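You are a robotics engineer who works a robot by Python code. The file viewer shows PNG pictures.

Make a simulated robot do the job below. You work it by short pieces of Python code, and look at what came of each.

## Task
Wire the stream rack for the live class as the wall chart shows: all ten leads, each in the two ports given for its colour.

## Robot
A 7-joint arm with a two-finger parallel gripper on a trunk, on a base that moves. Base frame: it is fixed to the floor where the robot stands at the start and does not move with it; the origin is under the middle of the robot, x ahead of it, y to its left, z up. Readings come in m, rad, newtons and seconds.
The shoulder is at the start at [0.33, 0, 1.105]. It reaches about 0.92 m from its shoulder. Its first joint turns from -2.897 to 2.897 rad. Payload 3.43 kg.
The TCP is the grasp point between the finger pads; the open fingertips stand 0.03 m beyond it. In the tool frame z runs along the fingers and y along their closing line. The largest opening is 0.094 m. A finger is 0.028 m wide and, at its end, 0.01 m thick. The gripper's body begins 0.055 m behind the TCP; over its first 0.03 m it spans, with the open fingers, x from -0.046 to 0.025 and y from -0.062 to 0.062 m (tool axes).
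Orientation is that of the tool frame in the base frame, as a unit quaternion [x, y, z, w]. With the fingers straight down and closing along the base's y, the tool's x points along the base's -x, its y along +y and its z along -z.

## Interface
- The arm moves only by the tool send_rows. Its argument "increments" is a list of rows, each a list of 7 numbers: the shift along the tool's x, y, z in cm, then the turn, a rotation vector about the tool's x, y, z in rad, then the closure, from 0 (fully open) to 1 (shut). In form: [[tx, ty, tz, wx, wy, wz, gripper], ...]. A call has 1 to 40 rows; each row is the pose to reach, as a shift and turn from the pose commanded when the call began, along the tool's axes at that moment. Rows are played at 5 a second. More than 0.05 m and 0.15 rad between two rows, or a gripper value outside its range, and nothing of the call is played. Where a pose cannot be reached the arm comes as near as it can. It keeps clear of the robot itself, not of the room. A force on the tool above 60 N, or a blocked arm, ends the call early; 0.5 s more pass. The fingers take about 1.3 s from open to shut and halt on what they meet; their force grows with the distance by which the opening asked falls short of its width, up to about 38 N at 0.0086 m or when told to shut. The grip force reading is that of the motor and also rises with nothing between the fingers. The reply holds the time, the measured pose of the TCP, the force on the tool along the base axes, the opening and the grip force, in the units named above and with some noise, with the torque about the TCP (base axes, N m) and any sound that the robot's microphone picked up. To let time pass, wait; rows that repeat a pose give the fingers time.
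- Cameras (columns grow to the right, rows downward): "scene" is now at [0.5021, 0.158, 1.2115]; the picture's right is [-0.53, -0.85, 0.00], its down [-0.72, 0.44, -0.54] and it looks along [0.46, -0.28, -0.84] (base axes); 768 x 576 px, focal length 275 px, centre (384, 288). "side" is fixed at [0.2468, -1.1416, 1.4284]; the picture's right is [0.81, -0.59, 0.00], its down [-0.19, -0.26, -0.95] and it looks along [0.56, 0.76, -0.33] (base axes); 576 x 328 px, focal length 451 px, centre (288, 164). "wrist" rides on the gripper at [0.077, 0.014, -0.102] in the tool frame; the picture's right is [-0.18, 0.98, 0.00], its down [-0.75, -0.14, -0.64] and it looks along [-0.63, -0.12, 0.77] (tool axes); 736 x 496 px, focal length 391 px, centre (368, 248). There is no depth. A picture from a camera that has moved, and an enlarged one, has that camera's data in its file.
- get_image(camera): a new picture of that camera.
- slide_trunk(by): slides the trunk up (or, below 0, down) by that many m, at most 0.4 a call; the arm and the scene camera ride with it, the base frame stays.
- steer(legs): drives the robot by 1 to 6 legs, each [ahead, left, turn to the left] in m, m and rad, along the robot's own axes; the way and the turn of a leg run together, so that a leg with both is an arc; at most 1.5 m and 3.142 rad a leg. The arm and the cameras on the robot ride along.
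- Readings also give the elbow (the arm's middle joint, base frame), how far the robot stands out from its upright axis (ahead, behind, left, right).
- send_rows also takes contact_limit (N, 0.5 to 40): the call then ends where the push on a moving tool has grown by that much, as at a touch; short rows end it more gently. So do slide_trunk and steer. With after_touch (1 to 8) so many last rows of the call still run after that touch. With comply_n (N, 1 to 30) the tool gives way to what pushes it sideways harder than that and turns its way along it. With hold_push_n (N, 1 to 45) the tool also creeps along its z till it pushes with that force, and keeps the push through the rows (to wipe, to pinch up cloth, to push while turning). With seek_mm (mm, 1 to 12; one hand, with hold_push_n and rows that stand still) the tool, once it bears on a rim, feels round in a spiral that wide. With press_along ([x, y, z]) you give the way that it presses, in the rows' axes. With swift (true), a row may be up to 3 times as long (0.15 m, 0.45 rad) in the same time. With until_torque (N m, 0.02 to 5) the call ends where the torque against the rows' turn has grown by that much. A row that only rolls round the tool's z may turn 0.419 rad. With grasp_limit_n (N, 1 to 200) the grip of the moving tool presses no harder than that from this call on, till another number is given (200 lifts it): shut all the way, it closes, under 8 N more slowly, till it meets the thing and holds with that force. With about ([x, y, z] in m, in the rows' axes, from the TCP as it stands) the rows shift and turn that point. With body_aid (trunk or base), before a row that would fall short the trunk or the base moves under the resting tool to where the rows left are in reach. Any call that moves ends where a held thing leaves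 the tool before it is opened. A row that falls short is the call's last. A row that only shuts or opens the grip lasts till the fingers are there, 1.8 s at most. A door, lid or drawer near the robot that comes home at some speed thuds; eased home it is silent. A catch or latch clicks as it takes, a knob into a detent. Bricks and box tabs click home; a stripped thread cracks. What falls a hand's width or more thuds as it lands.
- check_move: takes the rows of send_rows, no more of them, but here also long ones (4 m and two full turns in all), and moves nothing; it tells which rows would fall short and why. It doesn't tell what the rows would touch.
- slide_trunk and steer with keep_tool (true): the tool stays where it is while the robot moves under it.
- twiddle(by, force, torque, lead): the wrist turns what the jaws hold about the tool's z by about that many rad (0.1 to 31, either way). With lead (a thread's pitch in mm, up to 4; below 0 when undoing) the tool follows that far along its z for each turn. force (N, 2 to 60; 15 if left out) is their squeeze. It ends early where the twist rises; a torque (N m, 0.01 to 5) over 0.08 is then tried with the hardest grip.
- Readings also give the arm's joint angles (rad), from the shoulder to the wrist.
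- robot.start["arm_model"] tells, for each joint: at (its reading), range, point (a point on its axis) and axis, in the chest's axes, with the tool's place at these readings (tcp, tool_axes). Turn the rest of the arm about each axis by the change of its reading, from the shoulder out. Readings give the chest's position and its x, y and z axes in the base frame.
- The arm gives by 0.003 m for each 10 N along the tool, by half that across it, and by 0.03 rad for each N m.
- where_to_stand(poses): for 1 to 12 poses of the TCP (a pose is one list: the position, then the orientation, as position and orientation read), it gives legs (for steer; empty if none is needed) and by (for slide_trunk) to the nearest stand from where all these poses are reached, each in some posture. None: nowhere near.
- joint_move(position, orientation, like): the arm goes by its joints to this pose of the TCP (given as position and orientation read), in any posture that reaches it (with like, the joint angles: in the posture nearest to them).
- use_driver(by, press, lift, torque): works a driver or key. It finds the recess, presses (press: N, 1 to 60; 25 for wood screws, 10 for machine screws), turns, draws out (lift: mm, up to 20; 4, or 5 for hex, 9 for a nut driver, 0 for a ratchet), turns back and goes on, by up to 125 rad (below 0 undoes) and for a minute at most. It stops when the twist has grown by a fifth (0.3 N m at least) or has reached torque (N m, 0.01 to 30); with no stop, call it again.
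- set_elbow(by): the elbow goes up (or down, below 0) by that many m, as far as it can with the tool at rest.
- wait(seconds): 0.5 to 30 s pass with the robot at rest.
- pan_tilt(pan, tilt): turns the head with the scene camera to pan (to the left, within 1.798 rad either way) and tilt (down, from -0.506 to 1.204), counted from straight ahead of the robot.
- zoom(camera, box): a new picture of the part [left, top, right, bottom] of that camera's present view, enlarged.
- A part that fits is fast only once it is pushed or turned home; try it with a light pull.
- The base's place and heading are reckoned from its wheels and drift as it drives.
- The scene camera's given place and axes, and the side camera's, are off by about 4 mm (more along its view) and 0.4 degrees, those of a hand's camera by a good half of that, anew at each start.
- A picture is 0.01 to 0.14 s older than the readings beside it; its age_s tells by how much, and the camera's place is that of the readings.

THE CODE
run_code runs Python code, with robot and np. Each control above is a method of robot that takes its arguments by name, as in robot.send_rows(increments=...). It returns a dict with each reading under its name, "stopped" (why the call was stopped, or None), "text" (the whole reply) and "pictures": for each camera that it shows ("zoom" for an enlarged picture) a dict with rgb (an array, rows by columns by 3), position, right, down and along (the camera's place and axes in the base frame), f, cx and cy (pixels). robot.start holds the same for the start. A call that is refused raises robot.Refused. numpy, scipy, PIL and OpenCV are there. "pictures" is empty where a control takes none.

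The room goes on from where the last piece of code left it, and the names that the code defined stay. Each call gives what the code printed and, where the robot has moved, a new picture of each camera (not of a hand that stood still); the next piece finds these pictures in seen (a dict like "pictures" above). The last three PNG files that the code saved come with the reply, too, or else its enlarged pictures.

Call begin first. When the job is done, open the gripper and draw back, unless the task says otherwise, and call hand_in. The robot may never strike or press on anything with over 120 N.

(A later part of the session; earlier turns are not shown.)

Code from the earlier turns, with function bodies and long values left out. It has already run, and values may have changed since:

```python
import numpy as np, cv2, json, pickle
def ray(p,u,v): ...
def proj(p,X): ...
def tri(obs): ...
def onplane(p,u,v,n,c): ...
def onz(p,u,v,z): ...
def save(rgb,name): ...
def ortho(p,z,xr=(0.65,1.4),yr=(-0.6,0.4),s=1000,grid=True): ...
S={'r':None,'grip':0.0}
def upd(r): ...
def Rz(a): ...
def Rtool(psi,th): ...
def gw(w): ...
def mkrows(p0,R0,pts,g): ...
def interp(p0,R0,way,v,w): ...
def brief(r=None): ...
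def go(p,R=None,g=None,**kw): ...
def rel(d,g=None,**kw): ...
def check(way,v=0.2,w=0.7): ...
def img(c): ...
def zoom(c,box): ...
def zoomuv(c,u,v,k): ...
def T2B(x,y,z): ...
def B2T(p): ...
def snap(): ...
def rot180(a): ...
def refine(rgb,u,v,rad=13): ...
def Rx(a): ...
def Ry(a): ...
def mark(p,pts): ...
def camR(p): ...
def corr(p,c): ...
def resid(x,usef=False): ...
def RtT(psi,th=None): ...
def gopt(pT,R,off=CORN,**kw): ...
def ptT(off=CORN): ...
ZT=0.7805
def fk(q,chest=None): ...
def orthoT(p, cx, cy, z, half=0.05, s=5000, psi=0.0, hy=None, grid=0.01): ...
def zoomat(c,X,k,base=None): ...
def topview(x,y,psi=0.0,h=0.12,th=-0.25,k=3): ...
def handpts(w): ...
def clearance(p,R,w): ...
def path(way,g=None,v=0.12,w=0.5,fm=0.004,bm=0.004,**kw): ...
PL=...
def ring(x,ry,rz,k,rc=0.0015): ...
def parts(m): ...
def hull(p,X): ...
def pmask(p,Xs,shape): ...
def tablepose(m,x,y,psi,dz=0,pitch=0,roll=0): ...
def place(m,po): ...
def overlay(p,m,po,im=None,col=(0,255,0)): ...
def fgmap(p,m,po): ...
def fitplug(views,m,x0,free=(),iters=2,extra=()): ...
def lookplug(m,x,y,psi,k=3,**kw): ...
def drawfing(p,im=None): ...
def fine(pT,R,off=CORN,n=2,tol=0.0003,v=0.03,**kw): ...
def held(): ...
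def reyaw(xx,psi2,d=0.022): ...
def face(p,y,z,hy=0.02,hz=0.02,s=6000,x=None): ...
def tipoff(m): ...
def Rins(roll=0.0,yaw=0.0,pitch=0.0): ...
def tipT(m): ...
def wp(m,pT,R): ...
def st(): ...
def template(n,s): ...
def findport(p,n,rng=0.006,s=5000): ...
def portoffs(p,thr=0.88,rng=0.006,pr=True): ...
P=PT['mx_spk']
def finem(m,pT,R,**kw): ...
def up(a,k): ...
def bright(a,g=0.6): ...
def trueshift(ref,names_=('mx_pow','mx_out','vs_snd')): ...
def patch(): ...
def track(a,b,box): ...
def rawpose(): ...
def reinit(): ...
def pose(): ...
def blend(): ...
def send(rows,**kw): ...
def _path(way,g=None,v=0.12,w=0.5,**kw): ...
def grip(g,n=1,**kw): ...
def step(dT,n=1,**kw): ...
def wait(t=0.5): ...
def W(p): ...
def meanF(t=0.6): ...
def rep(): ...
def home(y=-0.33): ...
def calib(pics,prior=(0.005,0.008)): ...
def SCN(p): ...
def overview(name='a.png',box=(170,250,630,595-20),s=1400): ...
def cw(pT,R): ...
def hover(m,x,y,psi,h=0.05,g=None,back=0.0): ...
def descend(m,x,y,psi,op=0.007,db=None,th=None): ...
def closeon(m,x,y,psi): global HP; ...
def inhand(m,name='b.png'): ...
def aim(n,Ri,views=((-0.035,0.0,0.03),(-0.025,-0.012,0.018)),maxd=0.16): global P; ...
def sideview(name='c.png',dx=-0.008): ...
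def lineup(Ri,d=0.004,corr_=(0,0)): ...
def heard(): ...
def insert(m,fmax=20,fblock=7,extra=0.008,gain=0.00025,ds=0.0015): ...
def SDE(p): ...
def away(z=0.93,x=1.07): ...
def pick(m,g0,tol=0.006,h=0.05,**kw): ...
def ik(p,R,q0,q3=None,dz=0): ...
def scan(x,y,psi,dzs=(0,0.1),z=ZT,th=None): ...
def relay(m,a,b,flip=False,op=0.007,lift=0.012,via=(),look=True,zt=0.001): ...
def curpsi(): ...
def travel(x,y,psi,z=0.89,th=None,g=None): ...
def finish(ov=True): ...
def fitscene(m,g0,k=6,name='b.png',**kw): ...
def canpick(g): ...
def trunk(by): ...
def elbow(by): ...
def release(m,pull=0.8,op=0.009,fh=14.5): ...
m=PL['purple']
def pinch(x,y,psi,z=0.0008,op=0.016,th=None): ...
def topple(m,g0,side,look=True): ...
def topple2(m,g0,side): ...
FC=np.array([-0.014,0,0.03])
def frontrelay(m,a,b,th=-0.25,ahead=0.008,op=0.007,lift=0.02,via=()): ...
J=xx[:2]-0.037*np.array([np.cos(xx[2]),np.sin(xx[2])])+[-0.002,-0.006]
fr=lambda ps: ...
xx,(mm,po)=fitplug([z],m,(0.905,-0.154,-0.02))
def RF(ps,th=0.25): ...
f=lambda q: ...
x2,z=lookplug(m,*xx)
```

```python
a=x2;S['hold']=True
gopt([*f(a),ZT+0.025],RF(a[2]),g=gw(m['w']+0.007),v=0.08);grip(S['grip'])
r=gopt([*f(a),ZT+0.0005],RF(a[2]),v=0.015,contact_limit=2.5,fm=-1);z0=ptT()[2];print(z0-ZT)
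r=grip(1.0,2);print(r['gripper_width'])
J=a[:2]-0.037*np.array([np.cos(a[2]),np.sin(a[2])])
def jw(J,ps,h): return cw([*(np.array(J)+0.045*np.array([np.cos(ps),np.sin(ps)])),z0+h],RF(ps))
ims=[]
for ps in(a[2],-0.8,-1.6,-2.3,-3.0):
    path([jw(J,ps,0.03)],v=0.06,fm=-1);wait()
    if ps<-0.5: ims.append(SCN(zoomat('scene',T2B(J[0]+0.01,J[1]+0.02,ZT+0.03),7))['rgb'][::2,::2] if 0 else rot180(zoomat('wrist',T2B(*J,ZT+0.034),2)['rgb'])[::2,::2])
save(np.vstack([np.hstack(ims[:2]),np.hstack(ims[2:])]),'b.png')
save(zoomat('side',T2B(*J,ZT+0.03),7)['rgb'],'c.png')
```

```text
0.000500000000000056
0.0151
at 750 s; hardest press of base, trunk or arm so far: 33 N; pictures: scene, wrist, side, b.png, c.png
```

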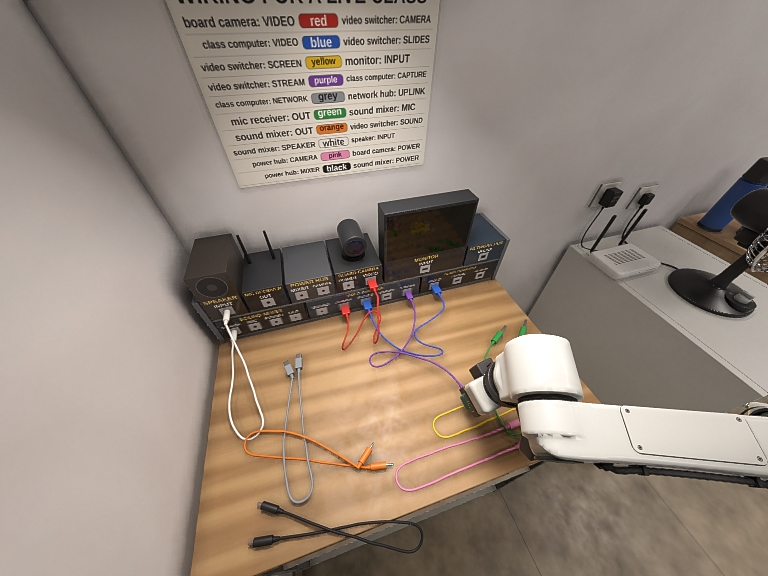

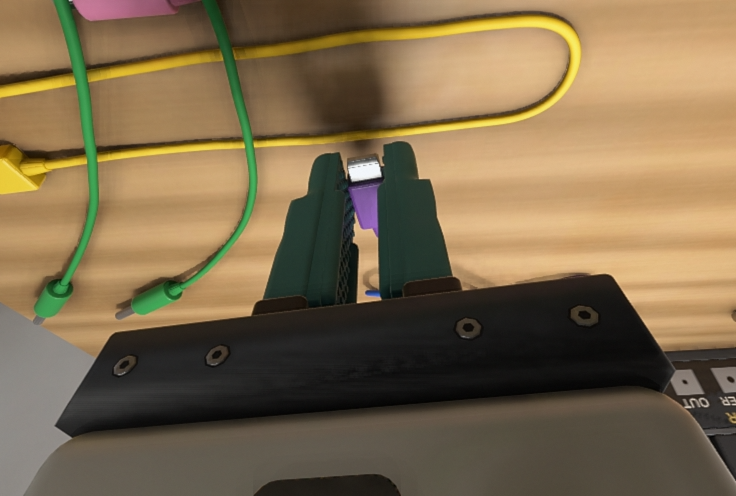

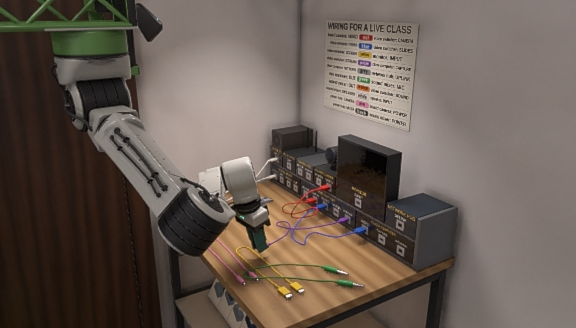

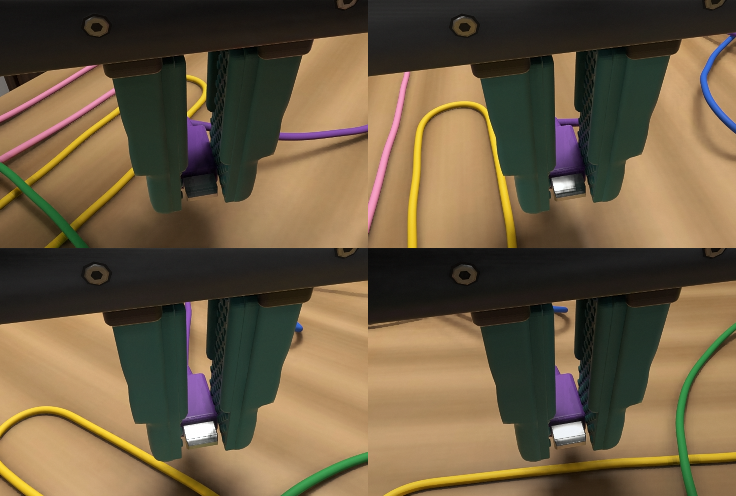

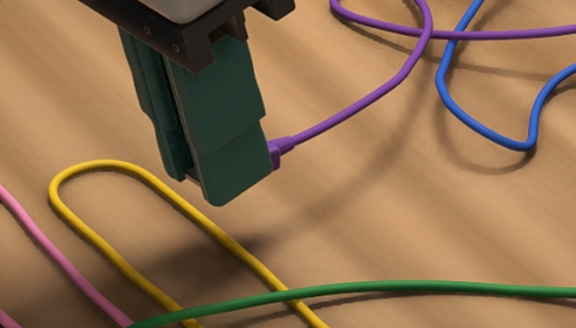

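```python
J2=(0.902,-0.15)
path([jw(J2,-2.15,0.03)],v=0.05,fm=-1);wait()
save(zoomat('side',T2B(*J2,ZT+0.03),7)['rgb'],'c.png')
path([jw(J2,-2.15,0.0)],v=0.02,contact_limit=2.5,fm=-1);wait(2)
grip(gw(m['w']+0.005),2);grip(gw(m['w']+0.012),2);S['hold']=False
step([0,0,0.03],4);step([0,0,0.04],4);grip(gw(0.06));wait()
z=W(img('wrist'));save(orthoT(z,0.89,-0.16,ZT+0.007,0.05,5000,hy=0.06),'b.png')
```

```text
at 763 s; hardest press of base, trunk or arm so far: 33 N; pictures: scene, wrist, side, c.png, b.png
```

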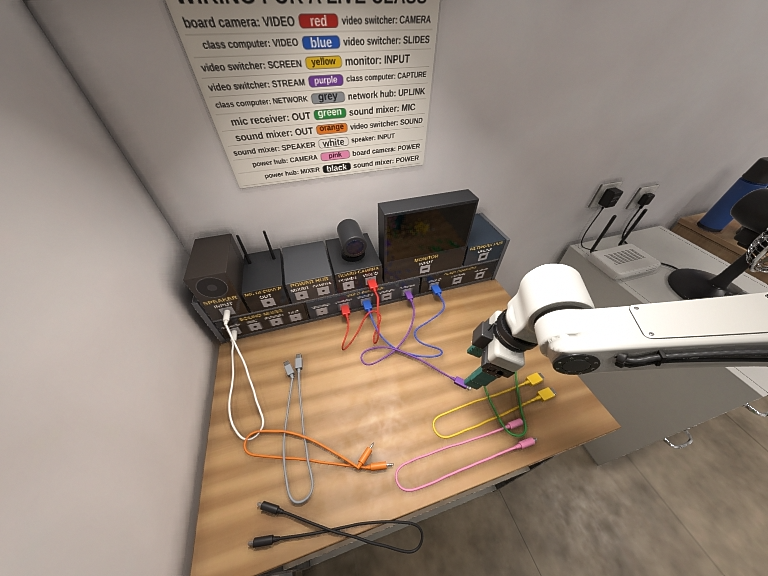

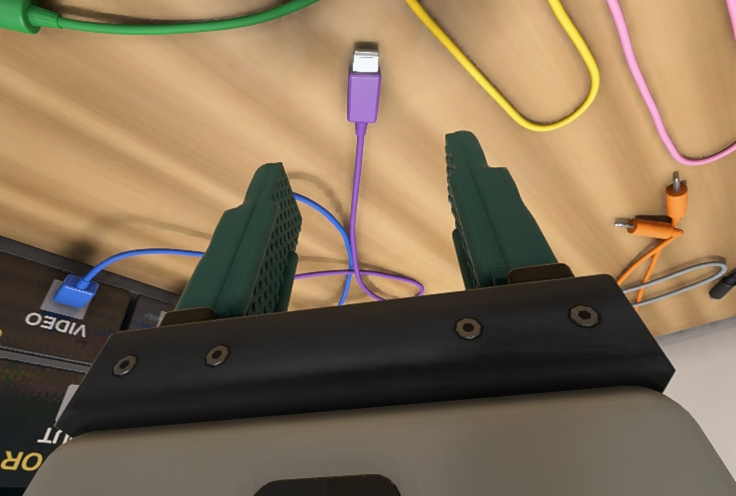

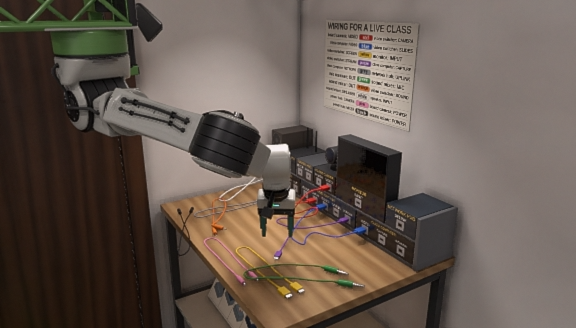

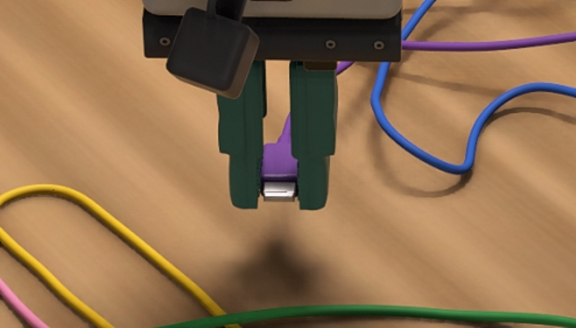

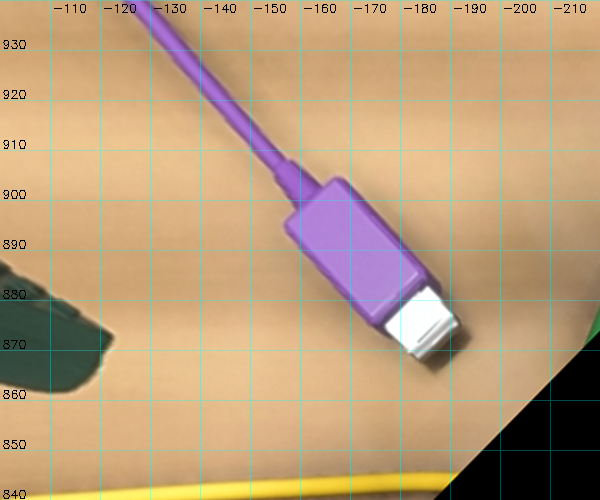

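```python
g0=np.array([0.882,-0.177,-2.33])
gopt([0.90,-0.17,0.89],pose()[1]);travel(0.90,-0.17,-1.3)
trunk(1.39-S['r']['chest position'][2]);
elbow(1.14-S['r']['elbow'][2])
c=canpick(g0);print(c)
if 'every' in c: pick(m,g0,db=0.027);brief();st()
```

```text
None [0.4822, -0.1482, 1.3893] [-0.586, 0.024]
[ 1.08  0.87 -2.05  2.    0.48 -1.83  2.41] [ 0.6541 -0.3264  1.1378]
every row is in reach
plug [ 0.8821 -0.1781 -2.4105]
touch [-0.  0.  0.] [-0.3, -0.2, 1.1] True
w 0.0147 gf 37.7 F [0.1, 0.4, 0.6]
in hand [-0.0125  0.      0.0368]
p [ 0.883  -0.2426  0.844 ] F [0.5, 0.7, -0.1] M [-0.03, -0.03, -0.04] w 0.0147 gf 37.7 q [ 0.88  0.52 -1.49  1.5   0.46 -1.94  2.99] stop None mean force: [0.03, 0.03, -0.05] | hardest press of base, trunk or arm so far: 33 N | stops so far: 1
elbowT [ 0.6418 -0.224   1.0695] chest z 1.3896
at 786 s; hardest press of base, trunk or arm so far: 33 N; pictures: scene, wrist, side, a.png, b.png
```

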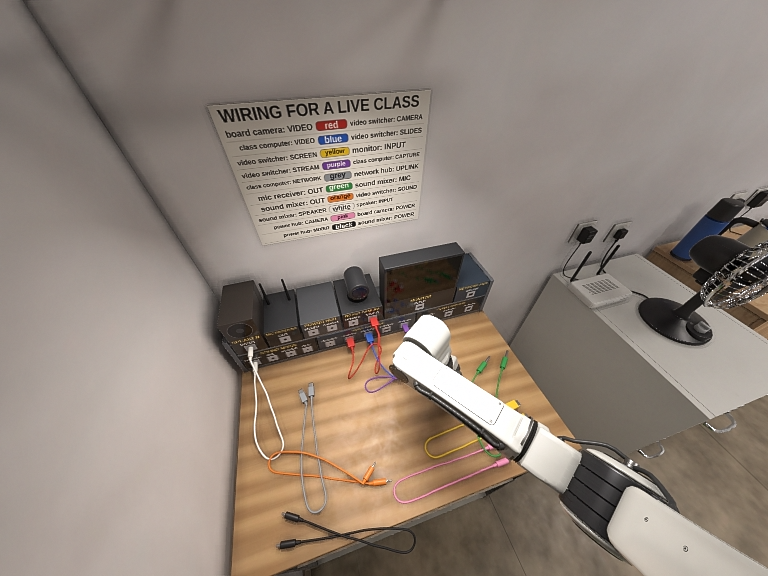

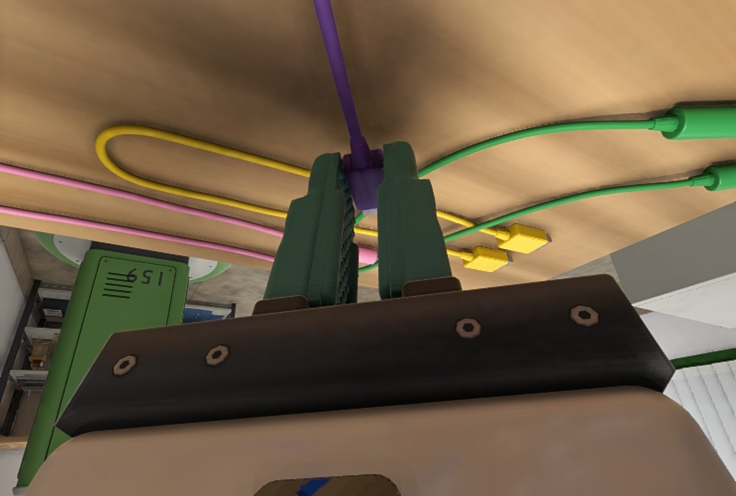

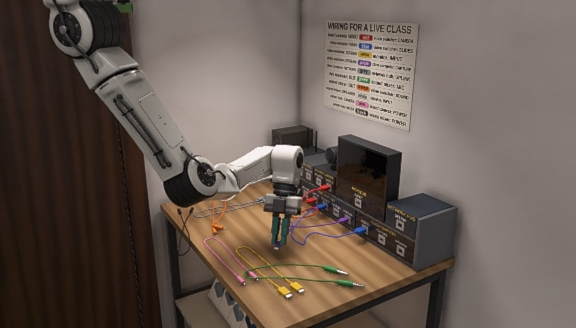

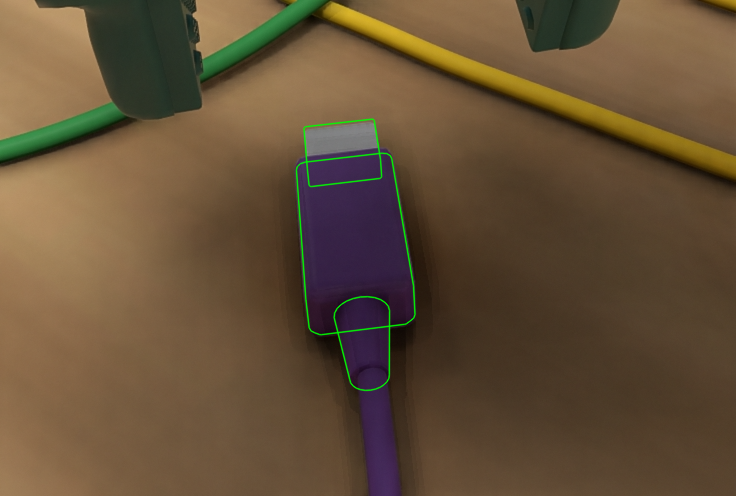

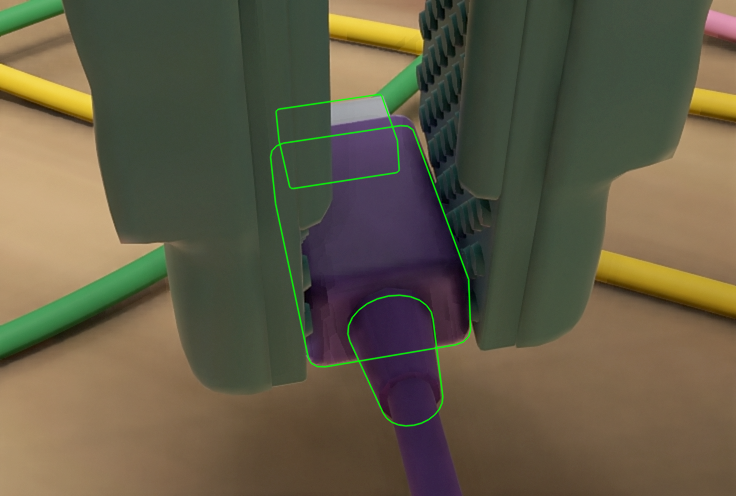

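```python
path([wp(m,[0.94,-0.19,0.87],Rins(0,-1.6)),wp(m,[1.04,-0.22,0.89],Rins(0,-0.9))],v=0.08)
trunk(-0.16);elbow(0.06)
Ri=Rins(0)
path([wp(m,[1.10,-0.27,0.87],Rins(0,-0.5)),wp(m,[1.11,-0.29,0.85],Ri)],v=0.1)
aim('cc_cap',Ri);lineup(Ri,0.004,(0.0,0.0005));sideview();st();z=inhand(m)
```

```text
None [0.4826, -0.1486, 1.2335] [-0.426, 0.184]
[ 0.97  1.31 -1.8   1.99  0.87 -1.64  1.99] [ 0.7289 -0.3763  1.1289]
{'cc_net': (-1.9, 1.3)}
{}
port offset [-1.9  1.3]
F0 [-0.1103  0.1106 -0.14  ]
elbowT [ 0.718  -0.3847  1.1381] chest z 1.2327
at 802 s; hardest press of base, trunk or arm so far: 33 N; pictures: scene, wrist, side, c.png, b.png
```

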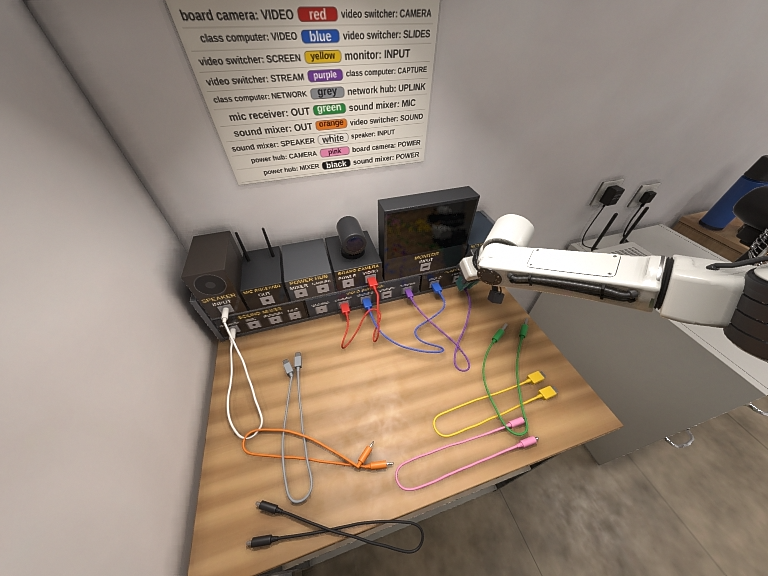

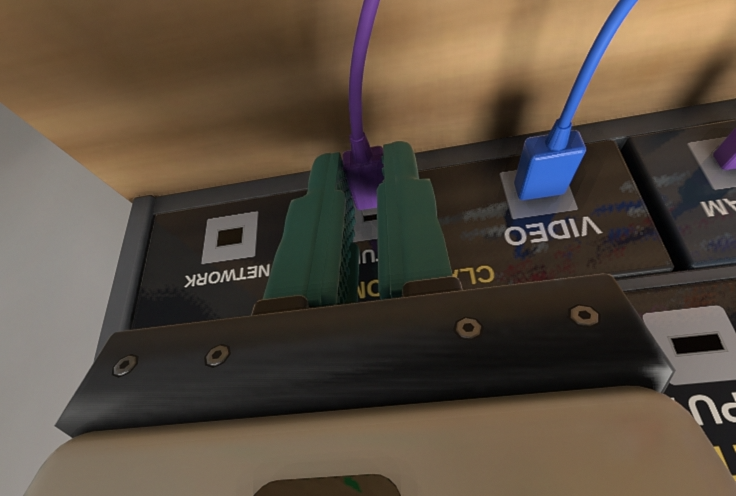

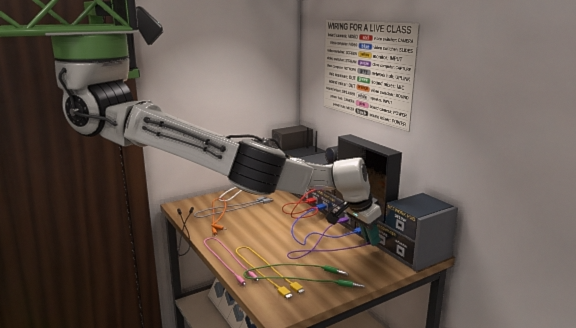

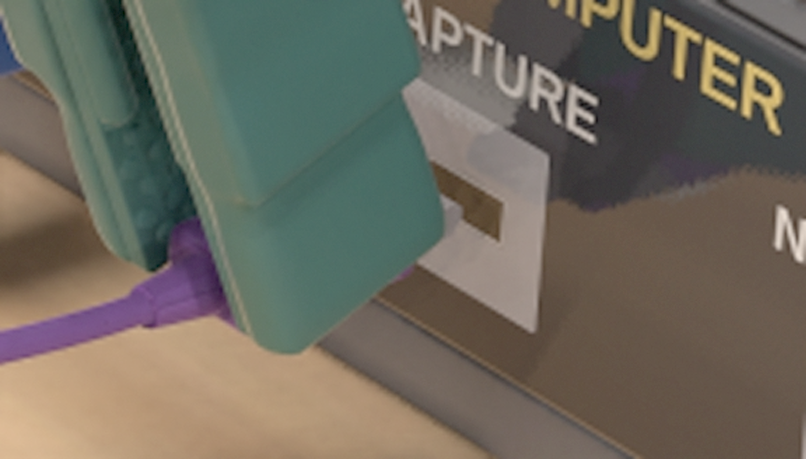

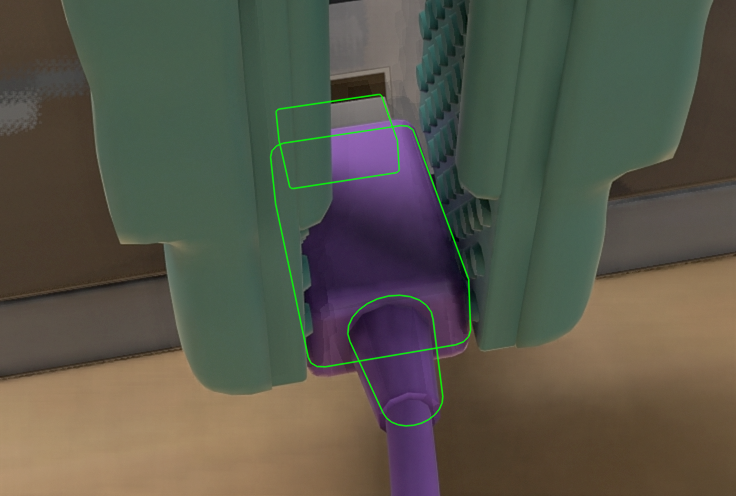

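```python
step([0,-0.0005,-0.0003]);finish()
```

```text
[-2.5 -0.5  0.2] [-0.2 -0.1  0.1] 
[-1.  -0.5  0.2] [ 0.6 -0.4 -0. ] 
[ 0.5 -0.5  0.2] [ 0.1 -0.3 -1.4] 
[ 2.  -0.5 -0.1] [-1.4 -0.1 -1.8] 
[ 3.5 -0.5 -0.6] [-3.2 -0.3 -2.7] 
[ 5.  -0.5 -1.2] [-4.9 -0.4  0.6] 
[ 6.5 -0.5 -1.2] [-6.8 -0.2 -0.9] 
[ 8.  -0.5 -1.2] [-9.1  0.3  2. ] 
[ 9.5 -0.5 -1.1] [-10.5   0.1   2. ] 
[11.  -0.5 -1. ] [-8.8 -0.8  1.3] 
[12.5 -0.6 -0.9] [-9.2 -0.6  1.4] heard: snap
snap
home [13.5 -0.6 -0.9] [-11.4   1.    2. ] []
home [14.5 -0.6 -0.9] [-11.4   1.4   2. ] []
home [15.5 -0.6 -0.9] [-16.6   1.8   3.2] []
pull [ 1.3 -1.3  0. ] at [10.  -0.6 -0.9] []
at 830 s; hardest press of base, trunk or arm so far: 33 N; pictures: scene, wrist, side, c.png, a.png
```

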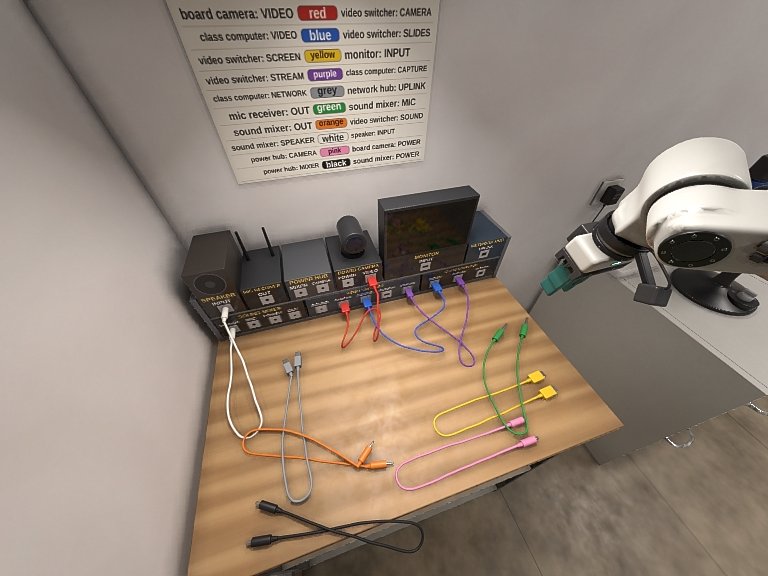

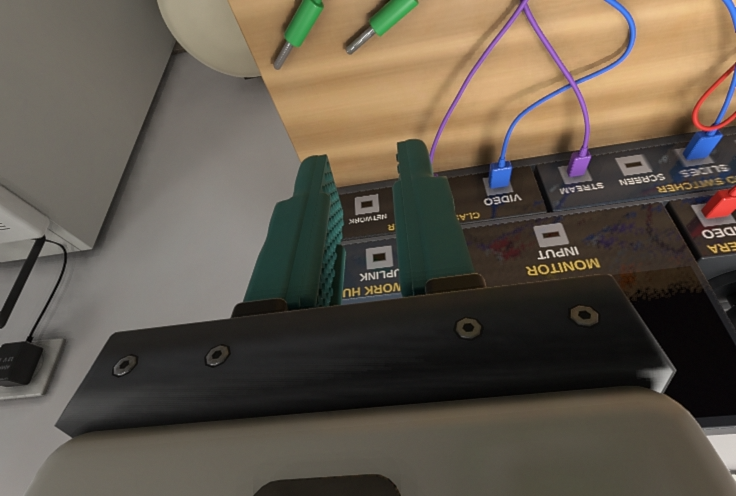

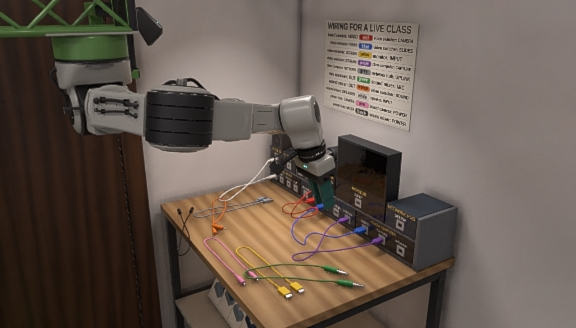

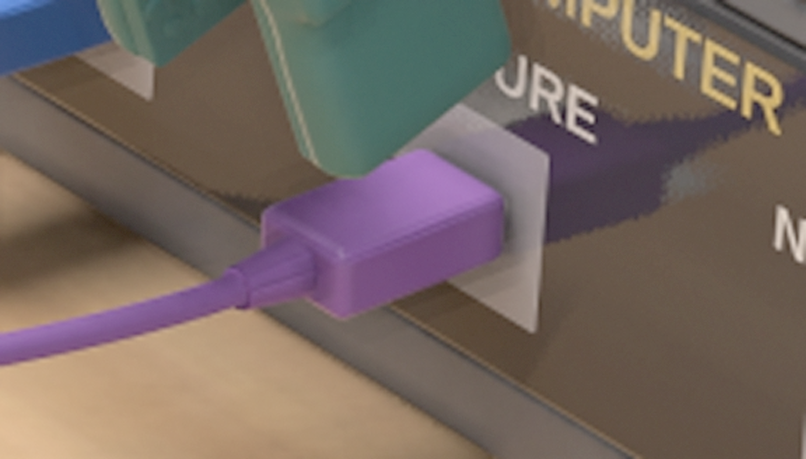

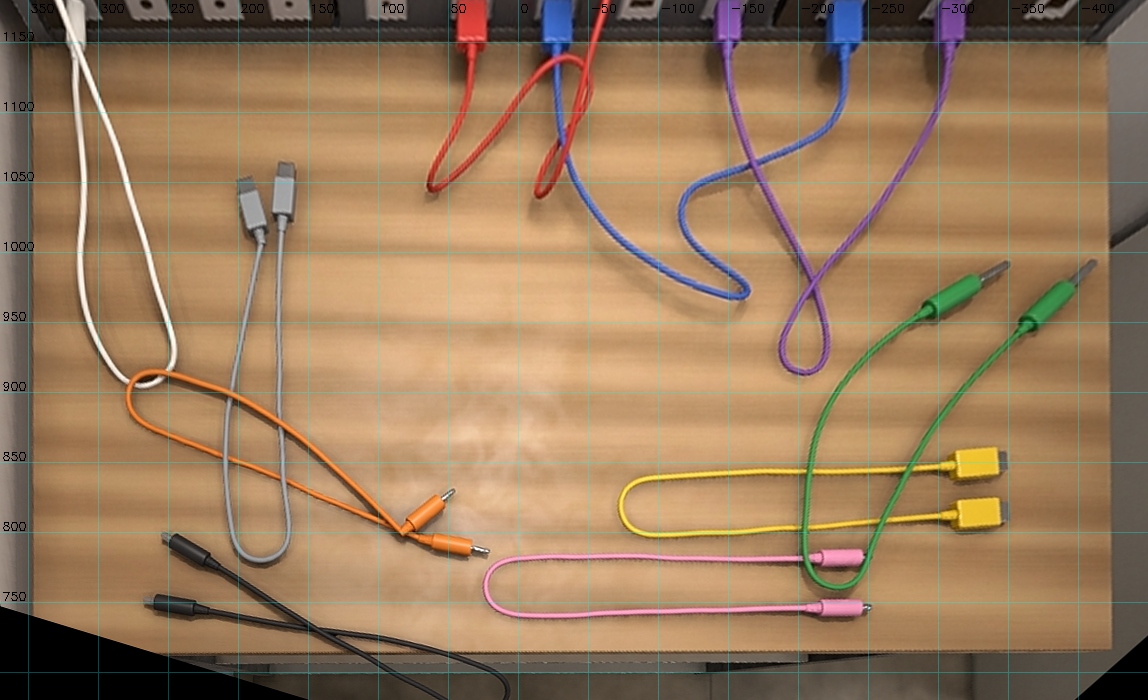

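```python
travel(1.0,0.1,0.0,z=0.92,th=0.1)
z=topview(1.04,0.178,psi=0.0,th=0.0,k=2.8);save(orthoT(z,1.035,0.178,ZT+0.008,0.04,8000),'a.png')
save(up(zoomat('side',T2B(1.04,0.178,ZT+0.008),16)['rgb'],1.3),'c.png')
```

```text
tcp [1.0329 0.1802 0.8982] elbow [0.8509, -0.186, 1.1734] q [ 0.12  1.44 -1.76  1.43  1.47 -1.37  1.34] None
at 834 s; hardest press of base, trunk or arm so far: 33 N; pictures: scene, wrist, side, a.png, c.png
```

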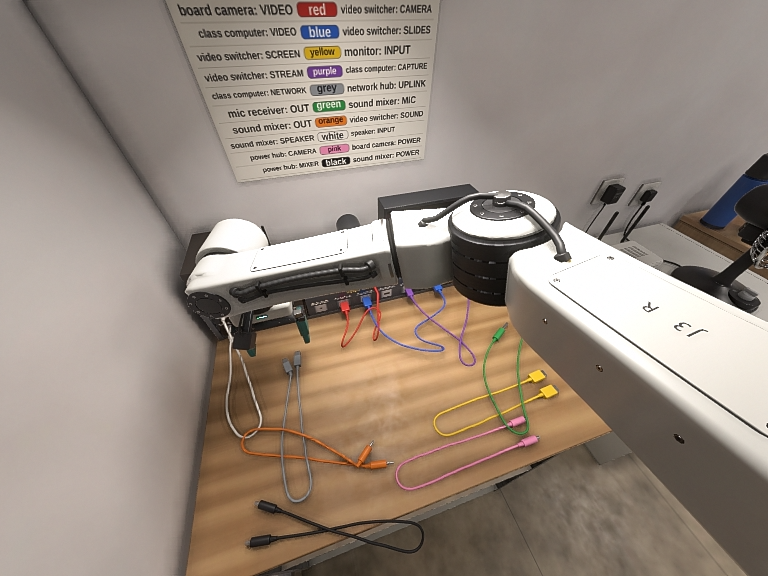

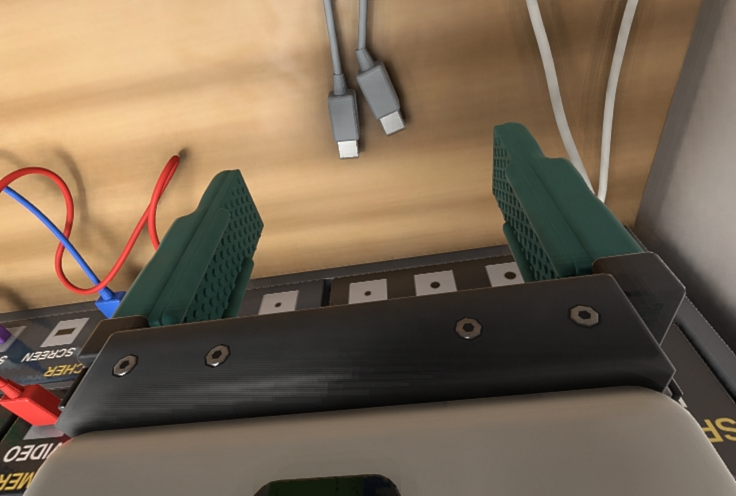

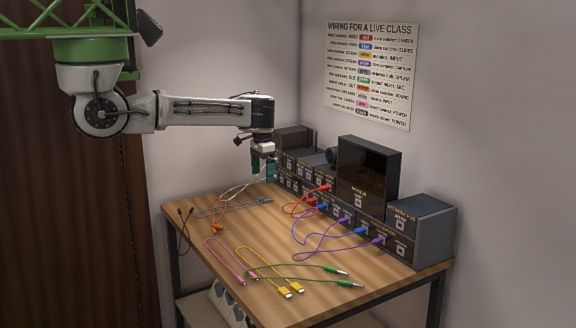

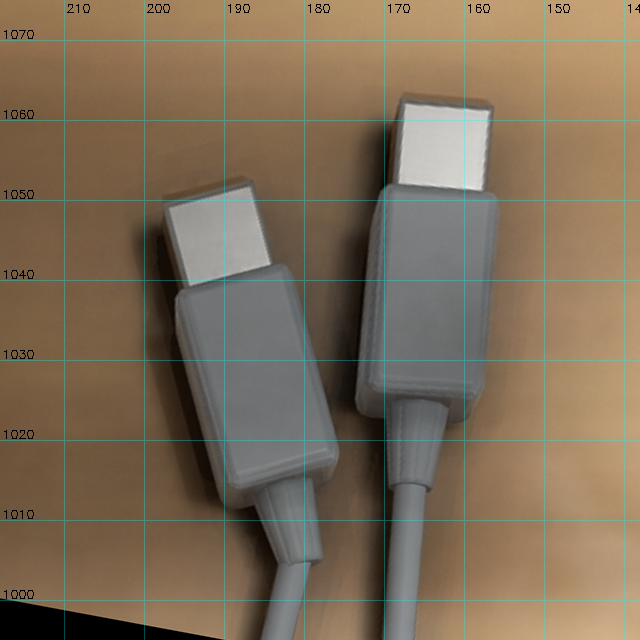

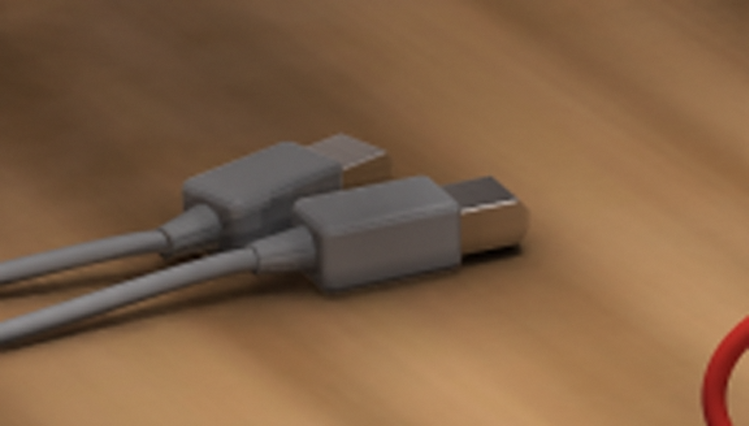

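```python
PL['grey']=dict(k='box',L=.026,w=.015,t=.012,tl=.012,tw=.0117,tt=.008);m=PL['grey']
frontrelay(m,(1.050,0.1622,-0.07),(1.055,0.125,-0.25),th=0.0,ahead=0.021,op=0.006,lift=0.008)
```

```text
down 0.0004999999999999449 False
w 0.0139
at 845 s; hardest press of base, trunk or arm so far: 33 N; pictures: scene, wrist, side, b.png
```

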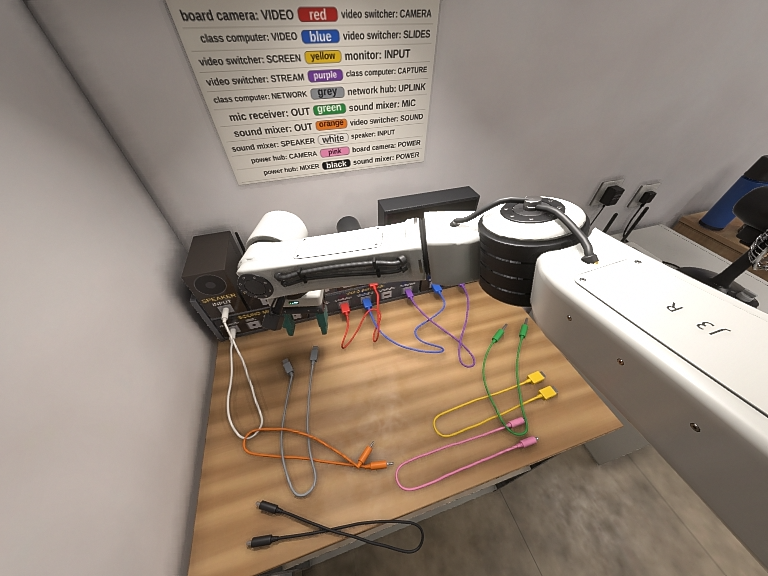

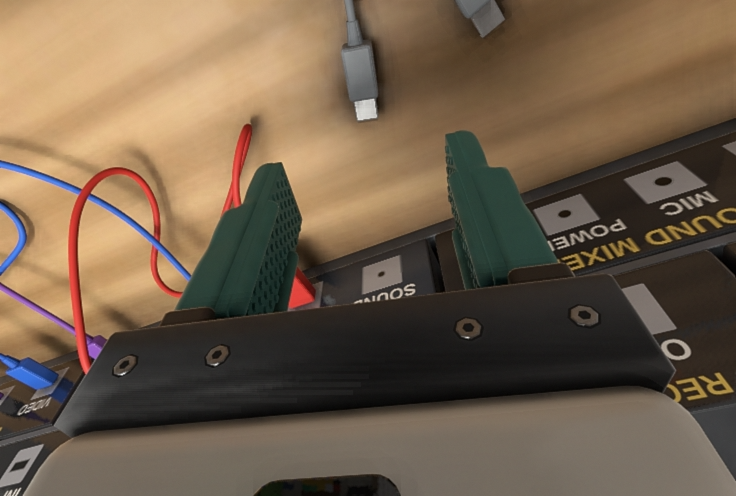

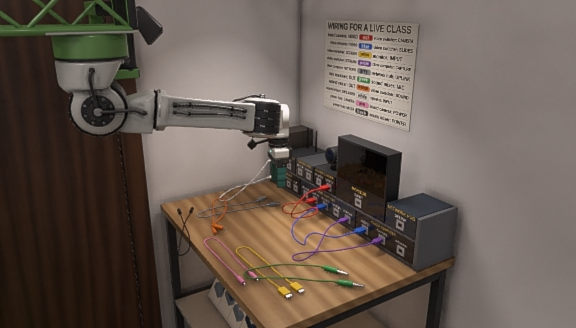

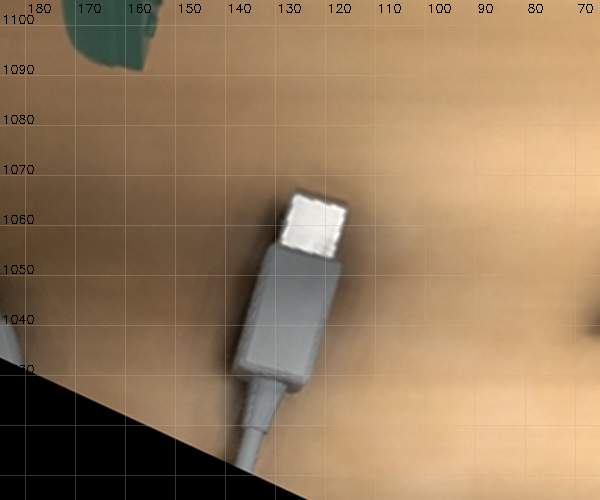

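```python
g0=(1.054,0.124,-0.25)
hover(m,*g0);xx,z=lookplug(m,*g0);print(fitplug([z],m,xx,free=('L','w','t'))[0])
descend(m,*xx,db=0.0268);closeon(m,*xx);step([0,0,0.03],5);wait();inhand(m)
path([wp(m,[1.06,0.09,0.88],Rins(0,-0.4)),wp(m,[1.05,-0.03,0.93],Rins(0,-0.7)),wp(m,[1.06,-0.16,0.92],Rins(0,-0.8))],v=0.06);wait()
save(zoomat('side',T2B(0.95,0.1,ZT+0.02),4)['rgb'],'c.png')
```

```text
plug [ 1.0554  0.1246 -0.2812]
[ 1.0641  0.1221 -0.2801  0.0354  0.0147  0.0123]
touch [-0.  -0.  -1.2] [-1.0, -0.9, 1.4] True
w 0.014 gf 38.3 F [-0.2, 0.9, 1.4]
in hand [-0.0129  0.      0.0353]
at 863 s; hardest press of base, trunk or arm so far: 33 N; pictures: scene, wrist, side, a.png, b.png, c.png
```

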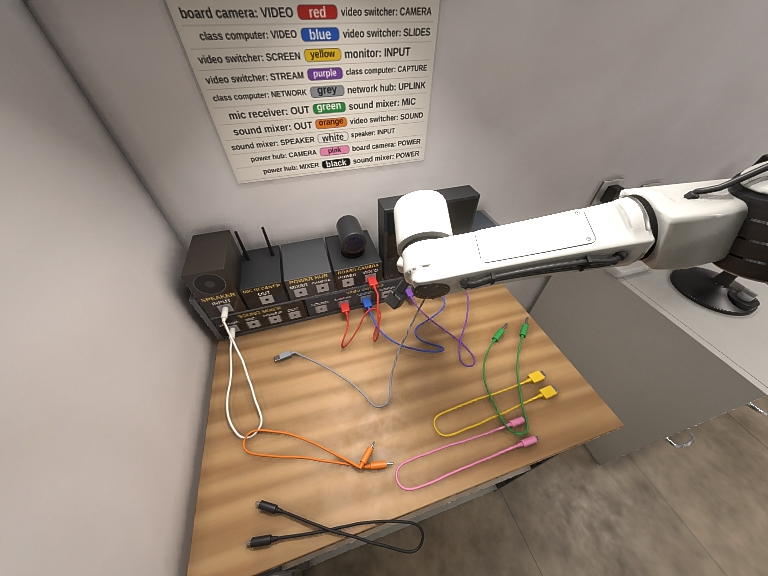

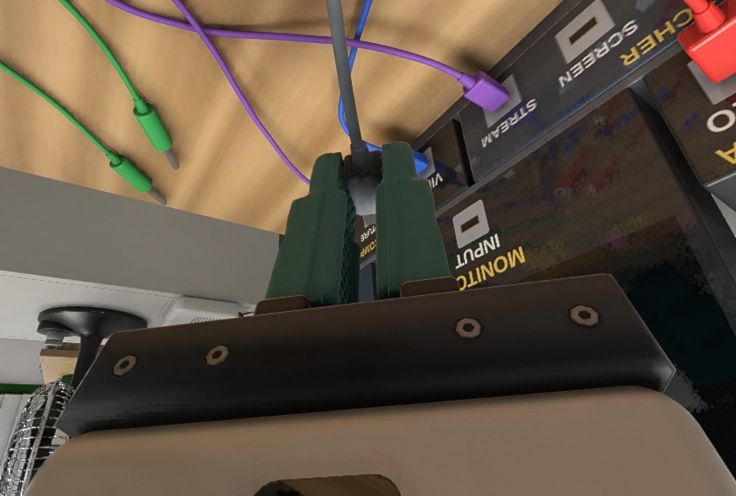

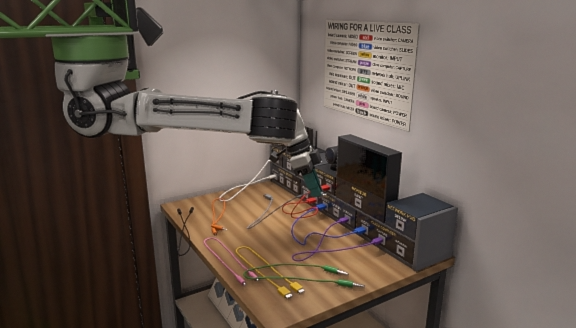

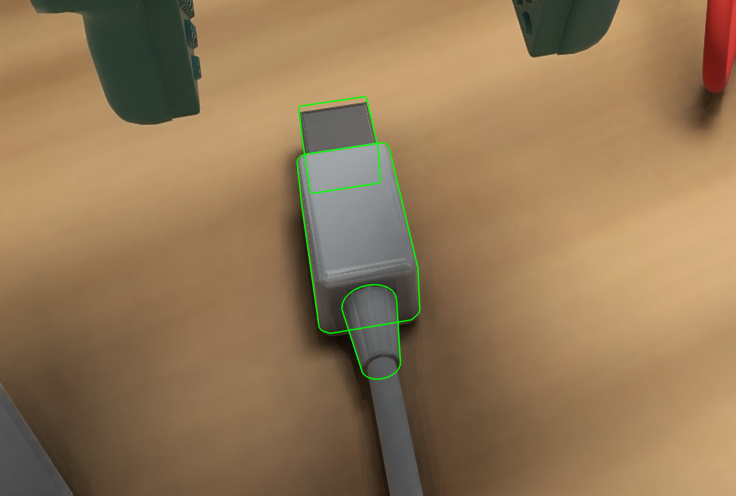

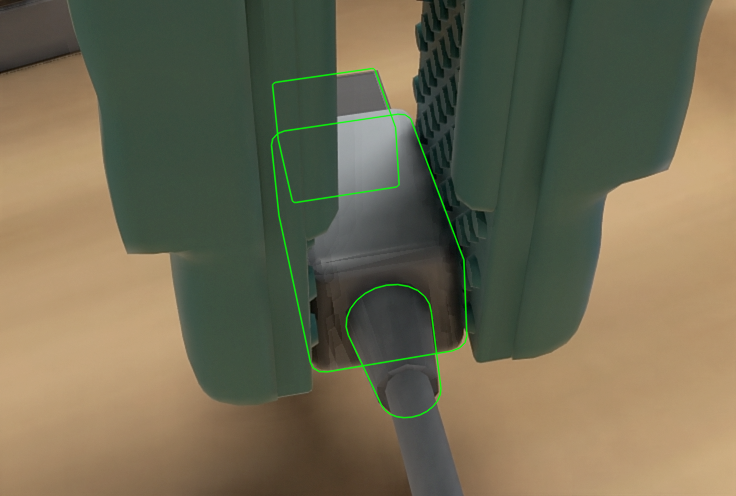

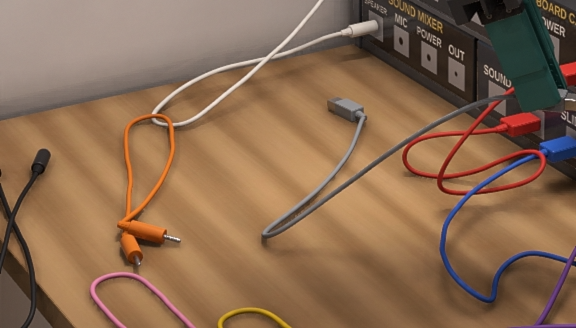

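```python
Ri=Rins(0)
path([wp(m,[1.03,-0.36,0.89],Rins(0,-0.9)),wp(m,[1.10,-0.37,0.86],Rins(0,-0.4)),wp(m,[1.11,-0.36,0.85],Ri)],v=0.06)
aim('cc_net',Ri,views=((-0.035,0.025,0.03),(-0.025,0.025,0.018)));lineup(Ri,0.004,(0.0,0.0));sideview();st();z=inhand(m)
```

```text
{}
{}
port offset [0. 0.]
F0 [-0.2913  0.2249 -0.04  ]
elbowT [ 0.7251 -0.3937  1.1796] chest z 1.2327
at 875 s; hardest press of base, trunk or arm so far: 33 N; pictures: scene, wrist, side, c.png, b.png
```

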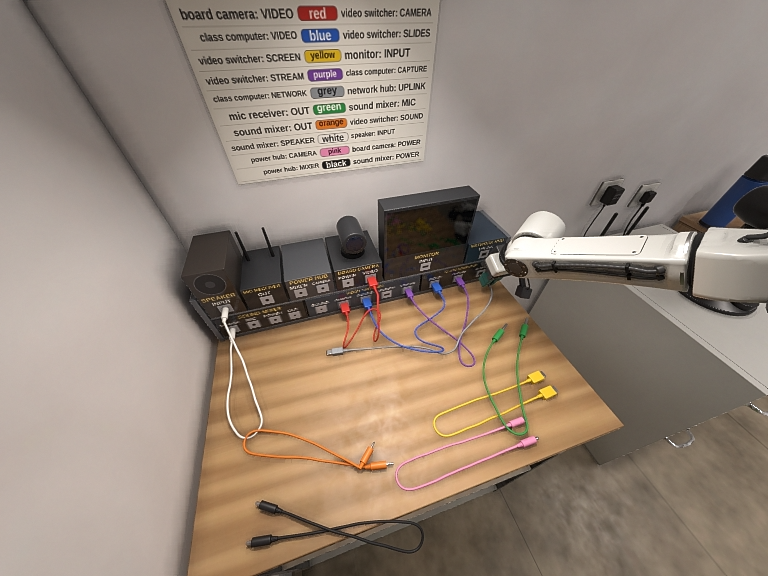

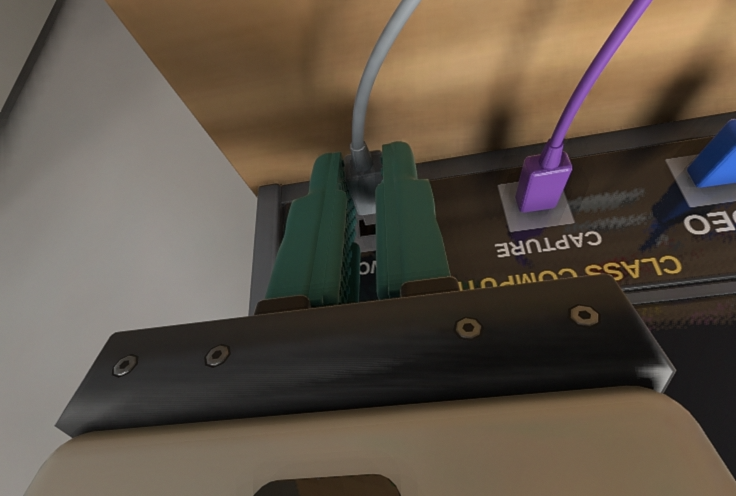

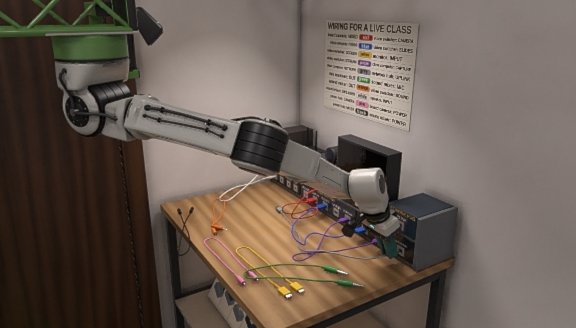

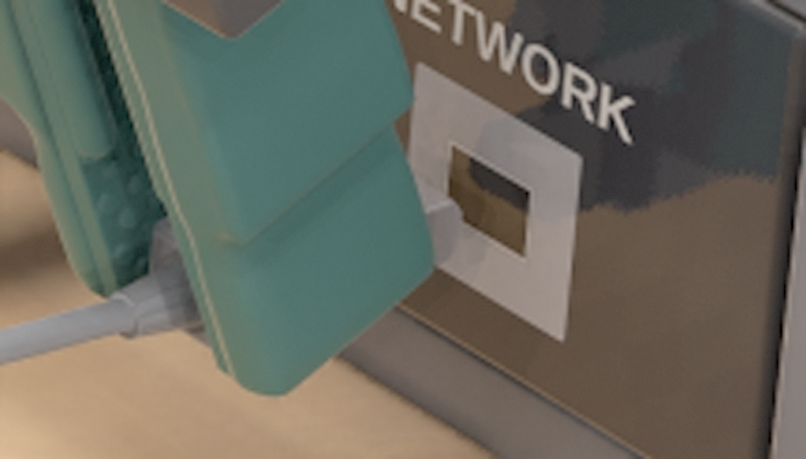

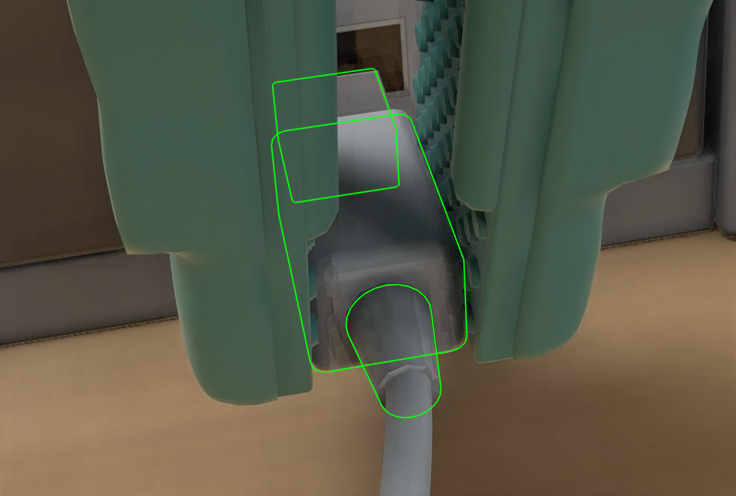

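```python
P[1:]+=[-0.0026,0.0017];step([0,-0.0026,0.0017],2);wait();z=inhand(m);sideview()
```

```text
at 876 s; hardest press of base, trunk or arm so far: 33 N; pictures: scene, wrist, side, b.png, c.png
```

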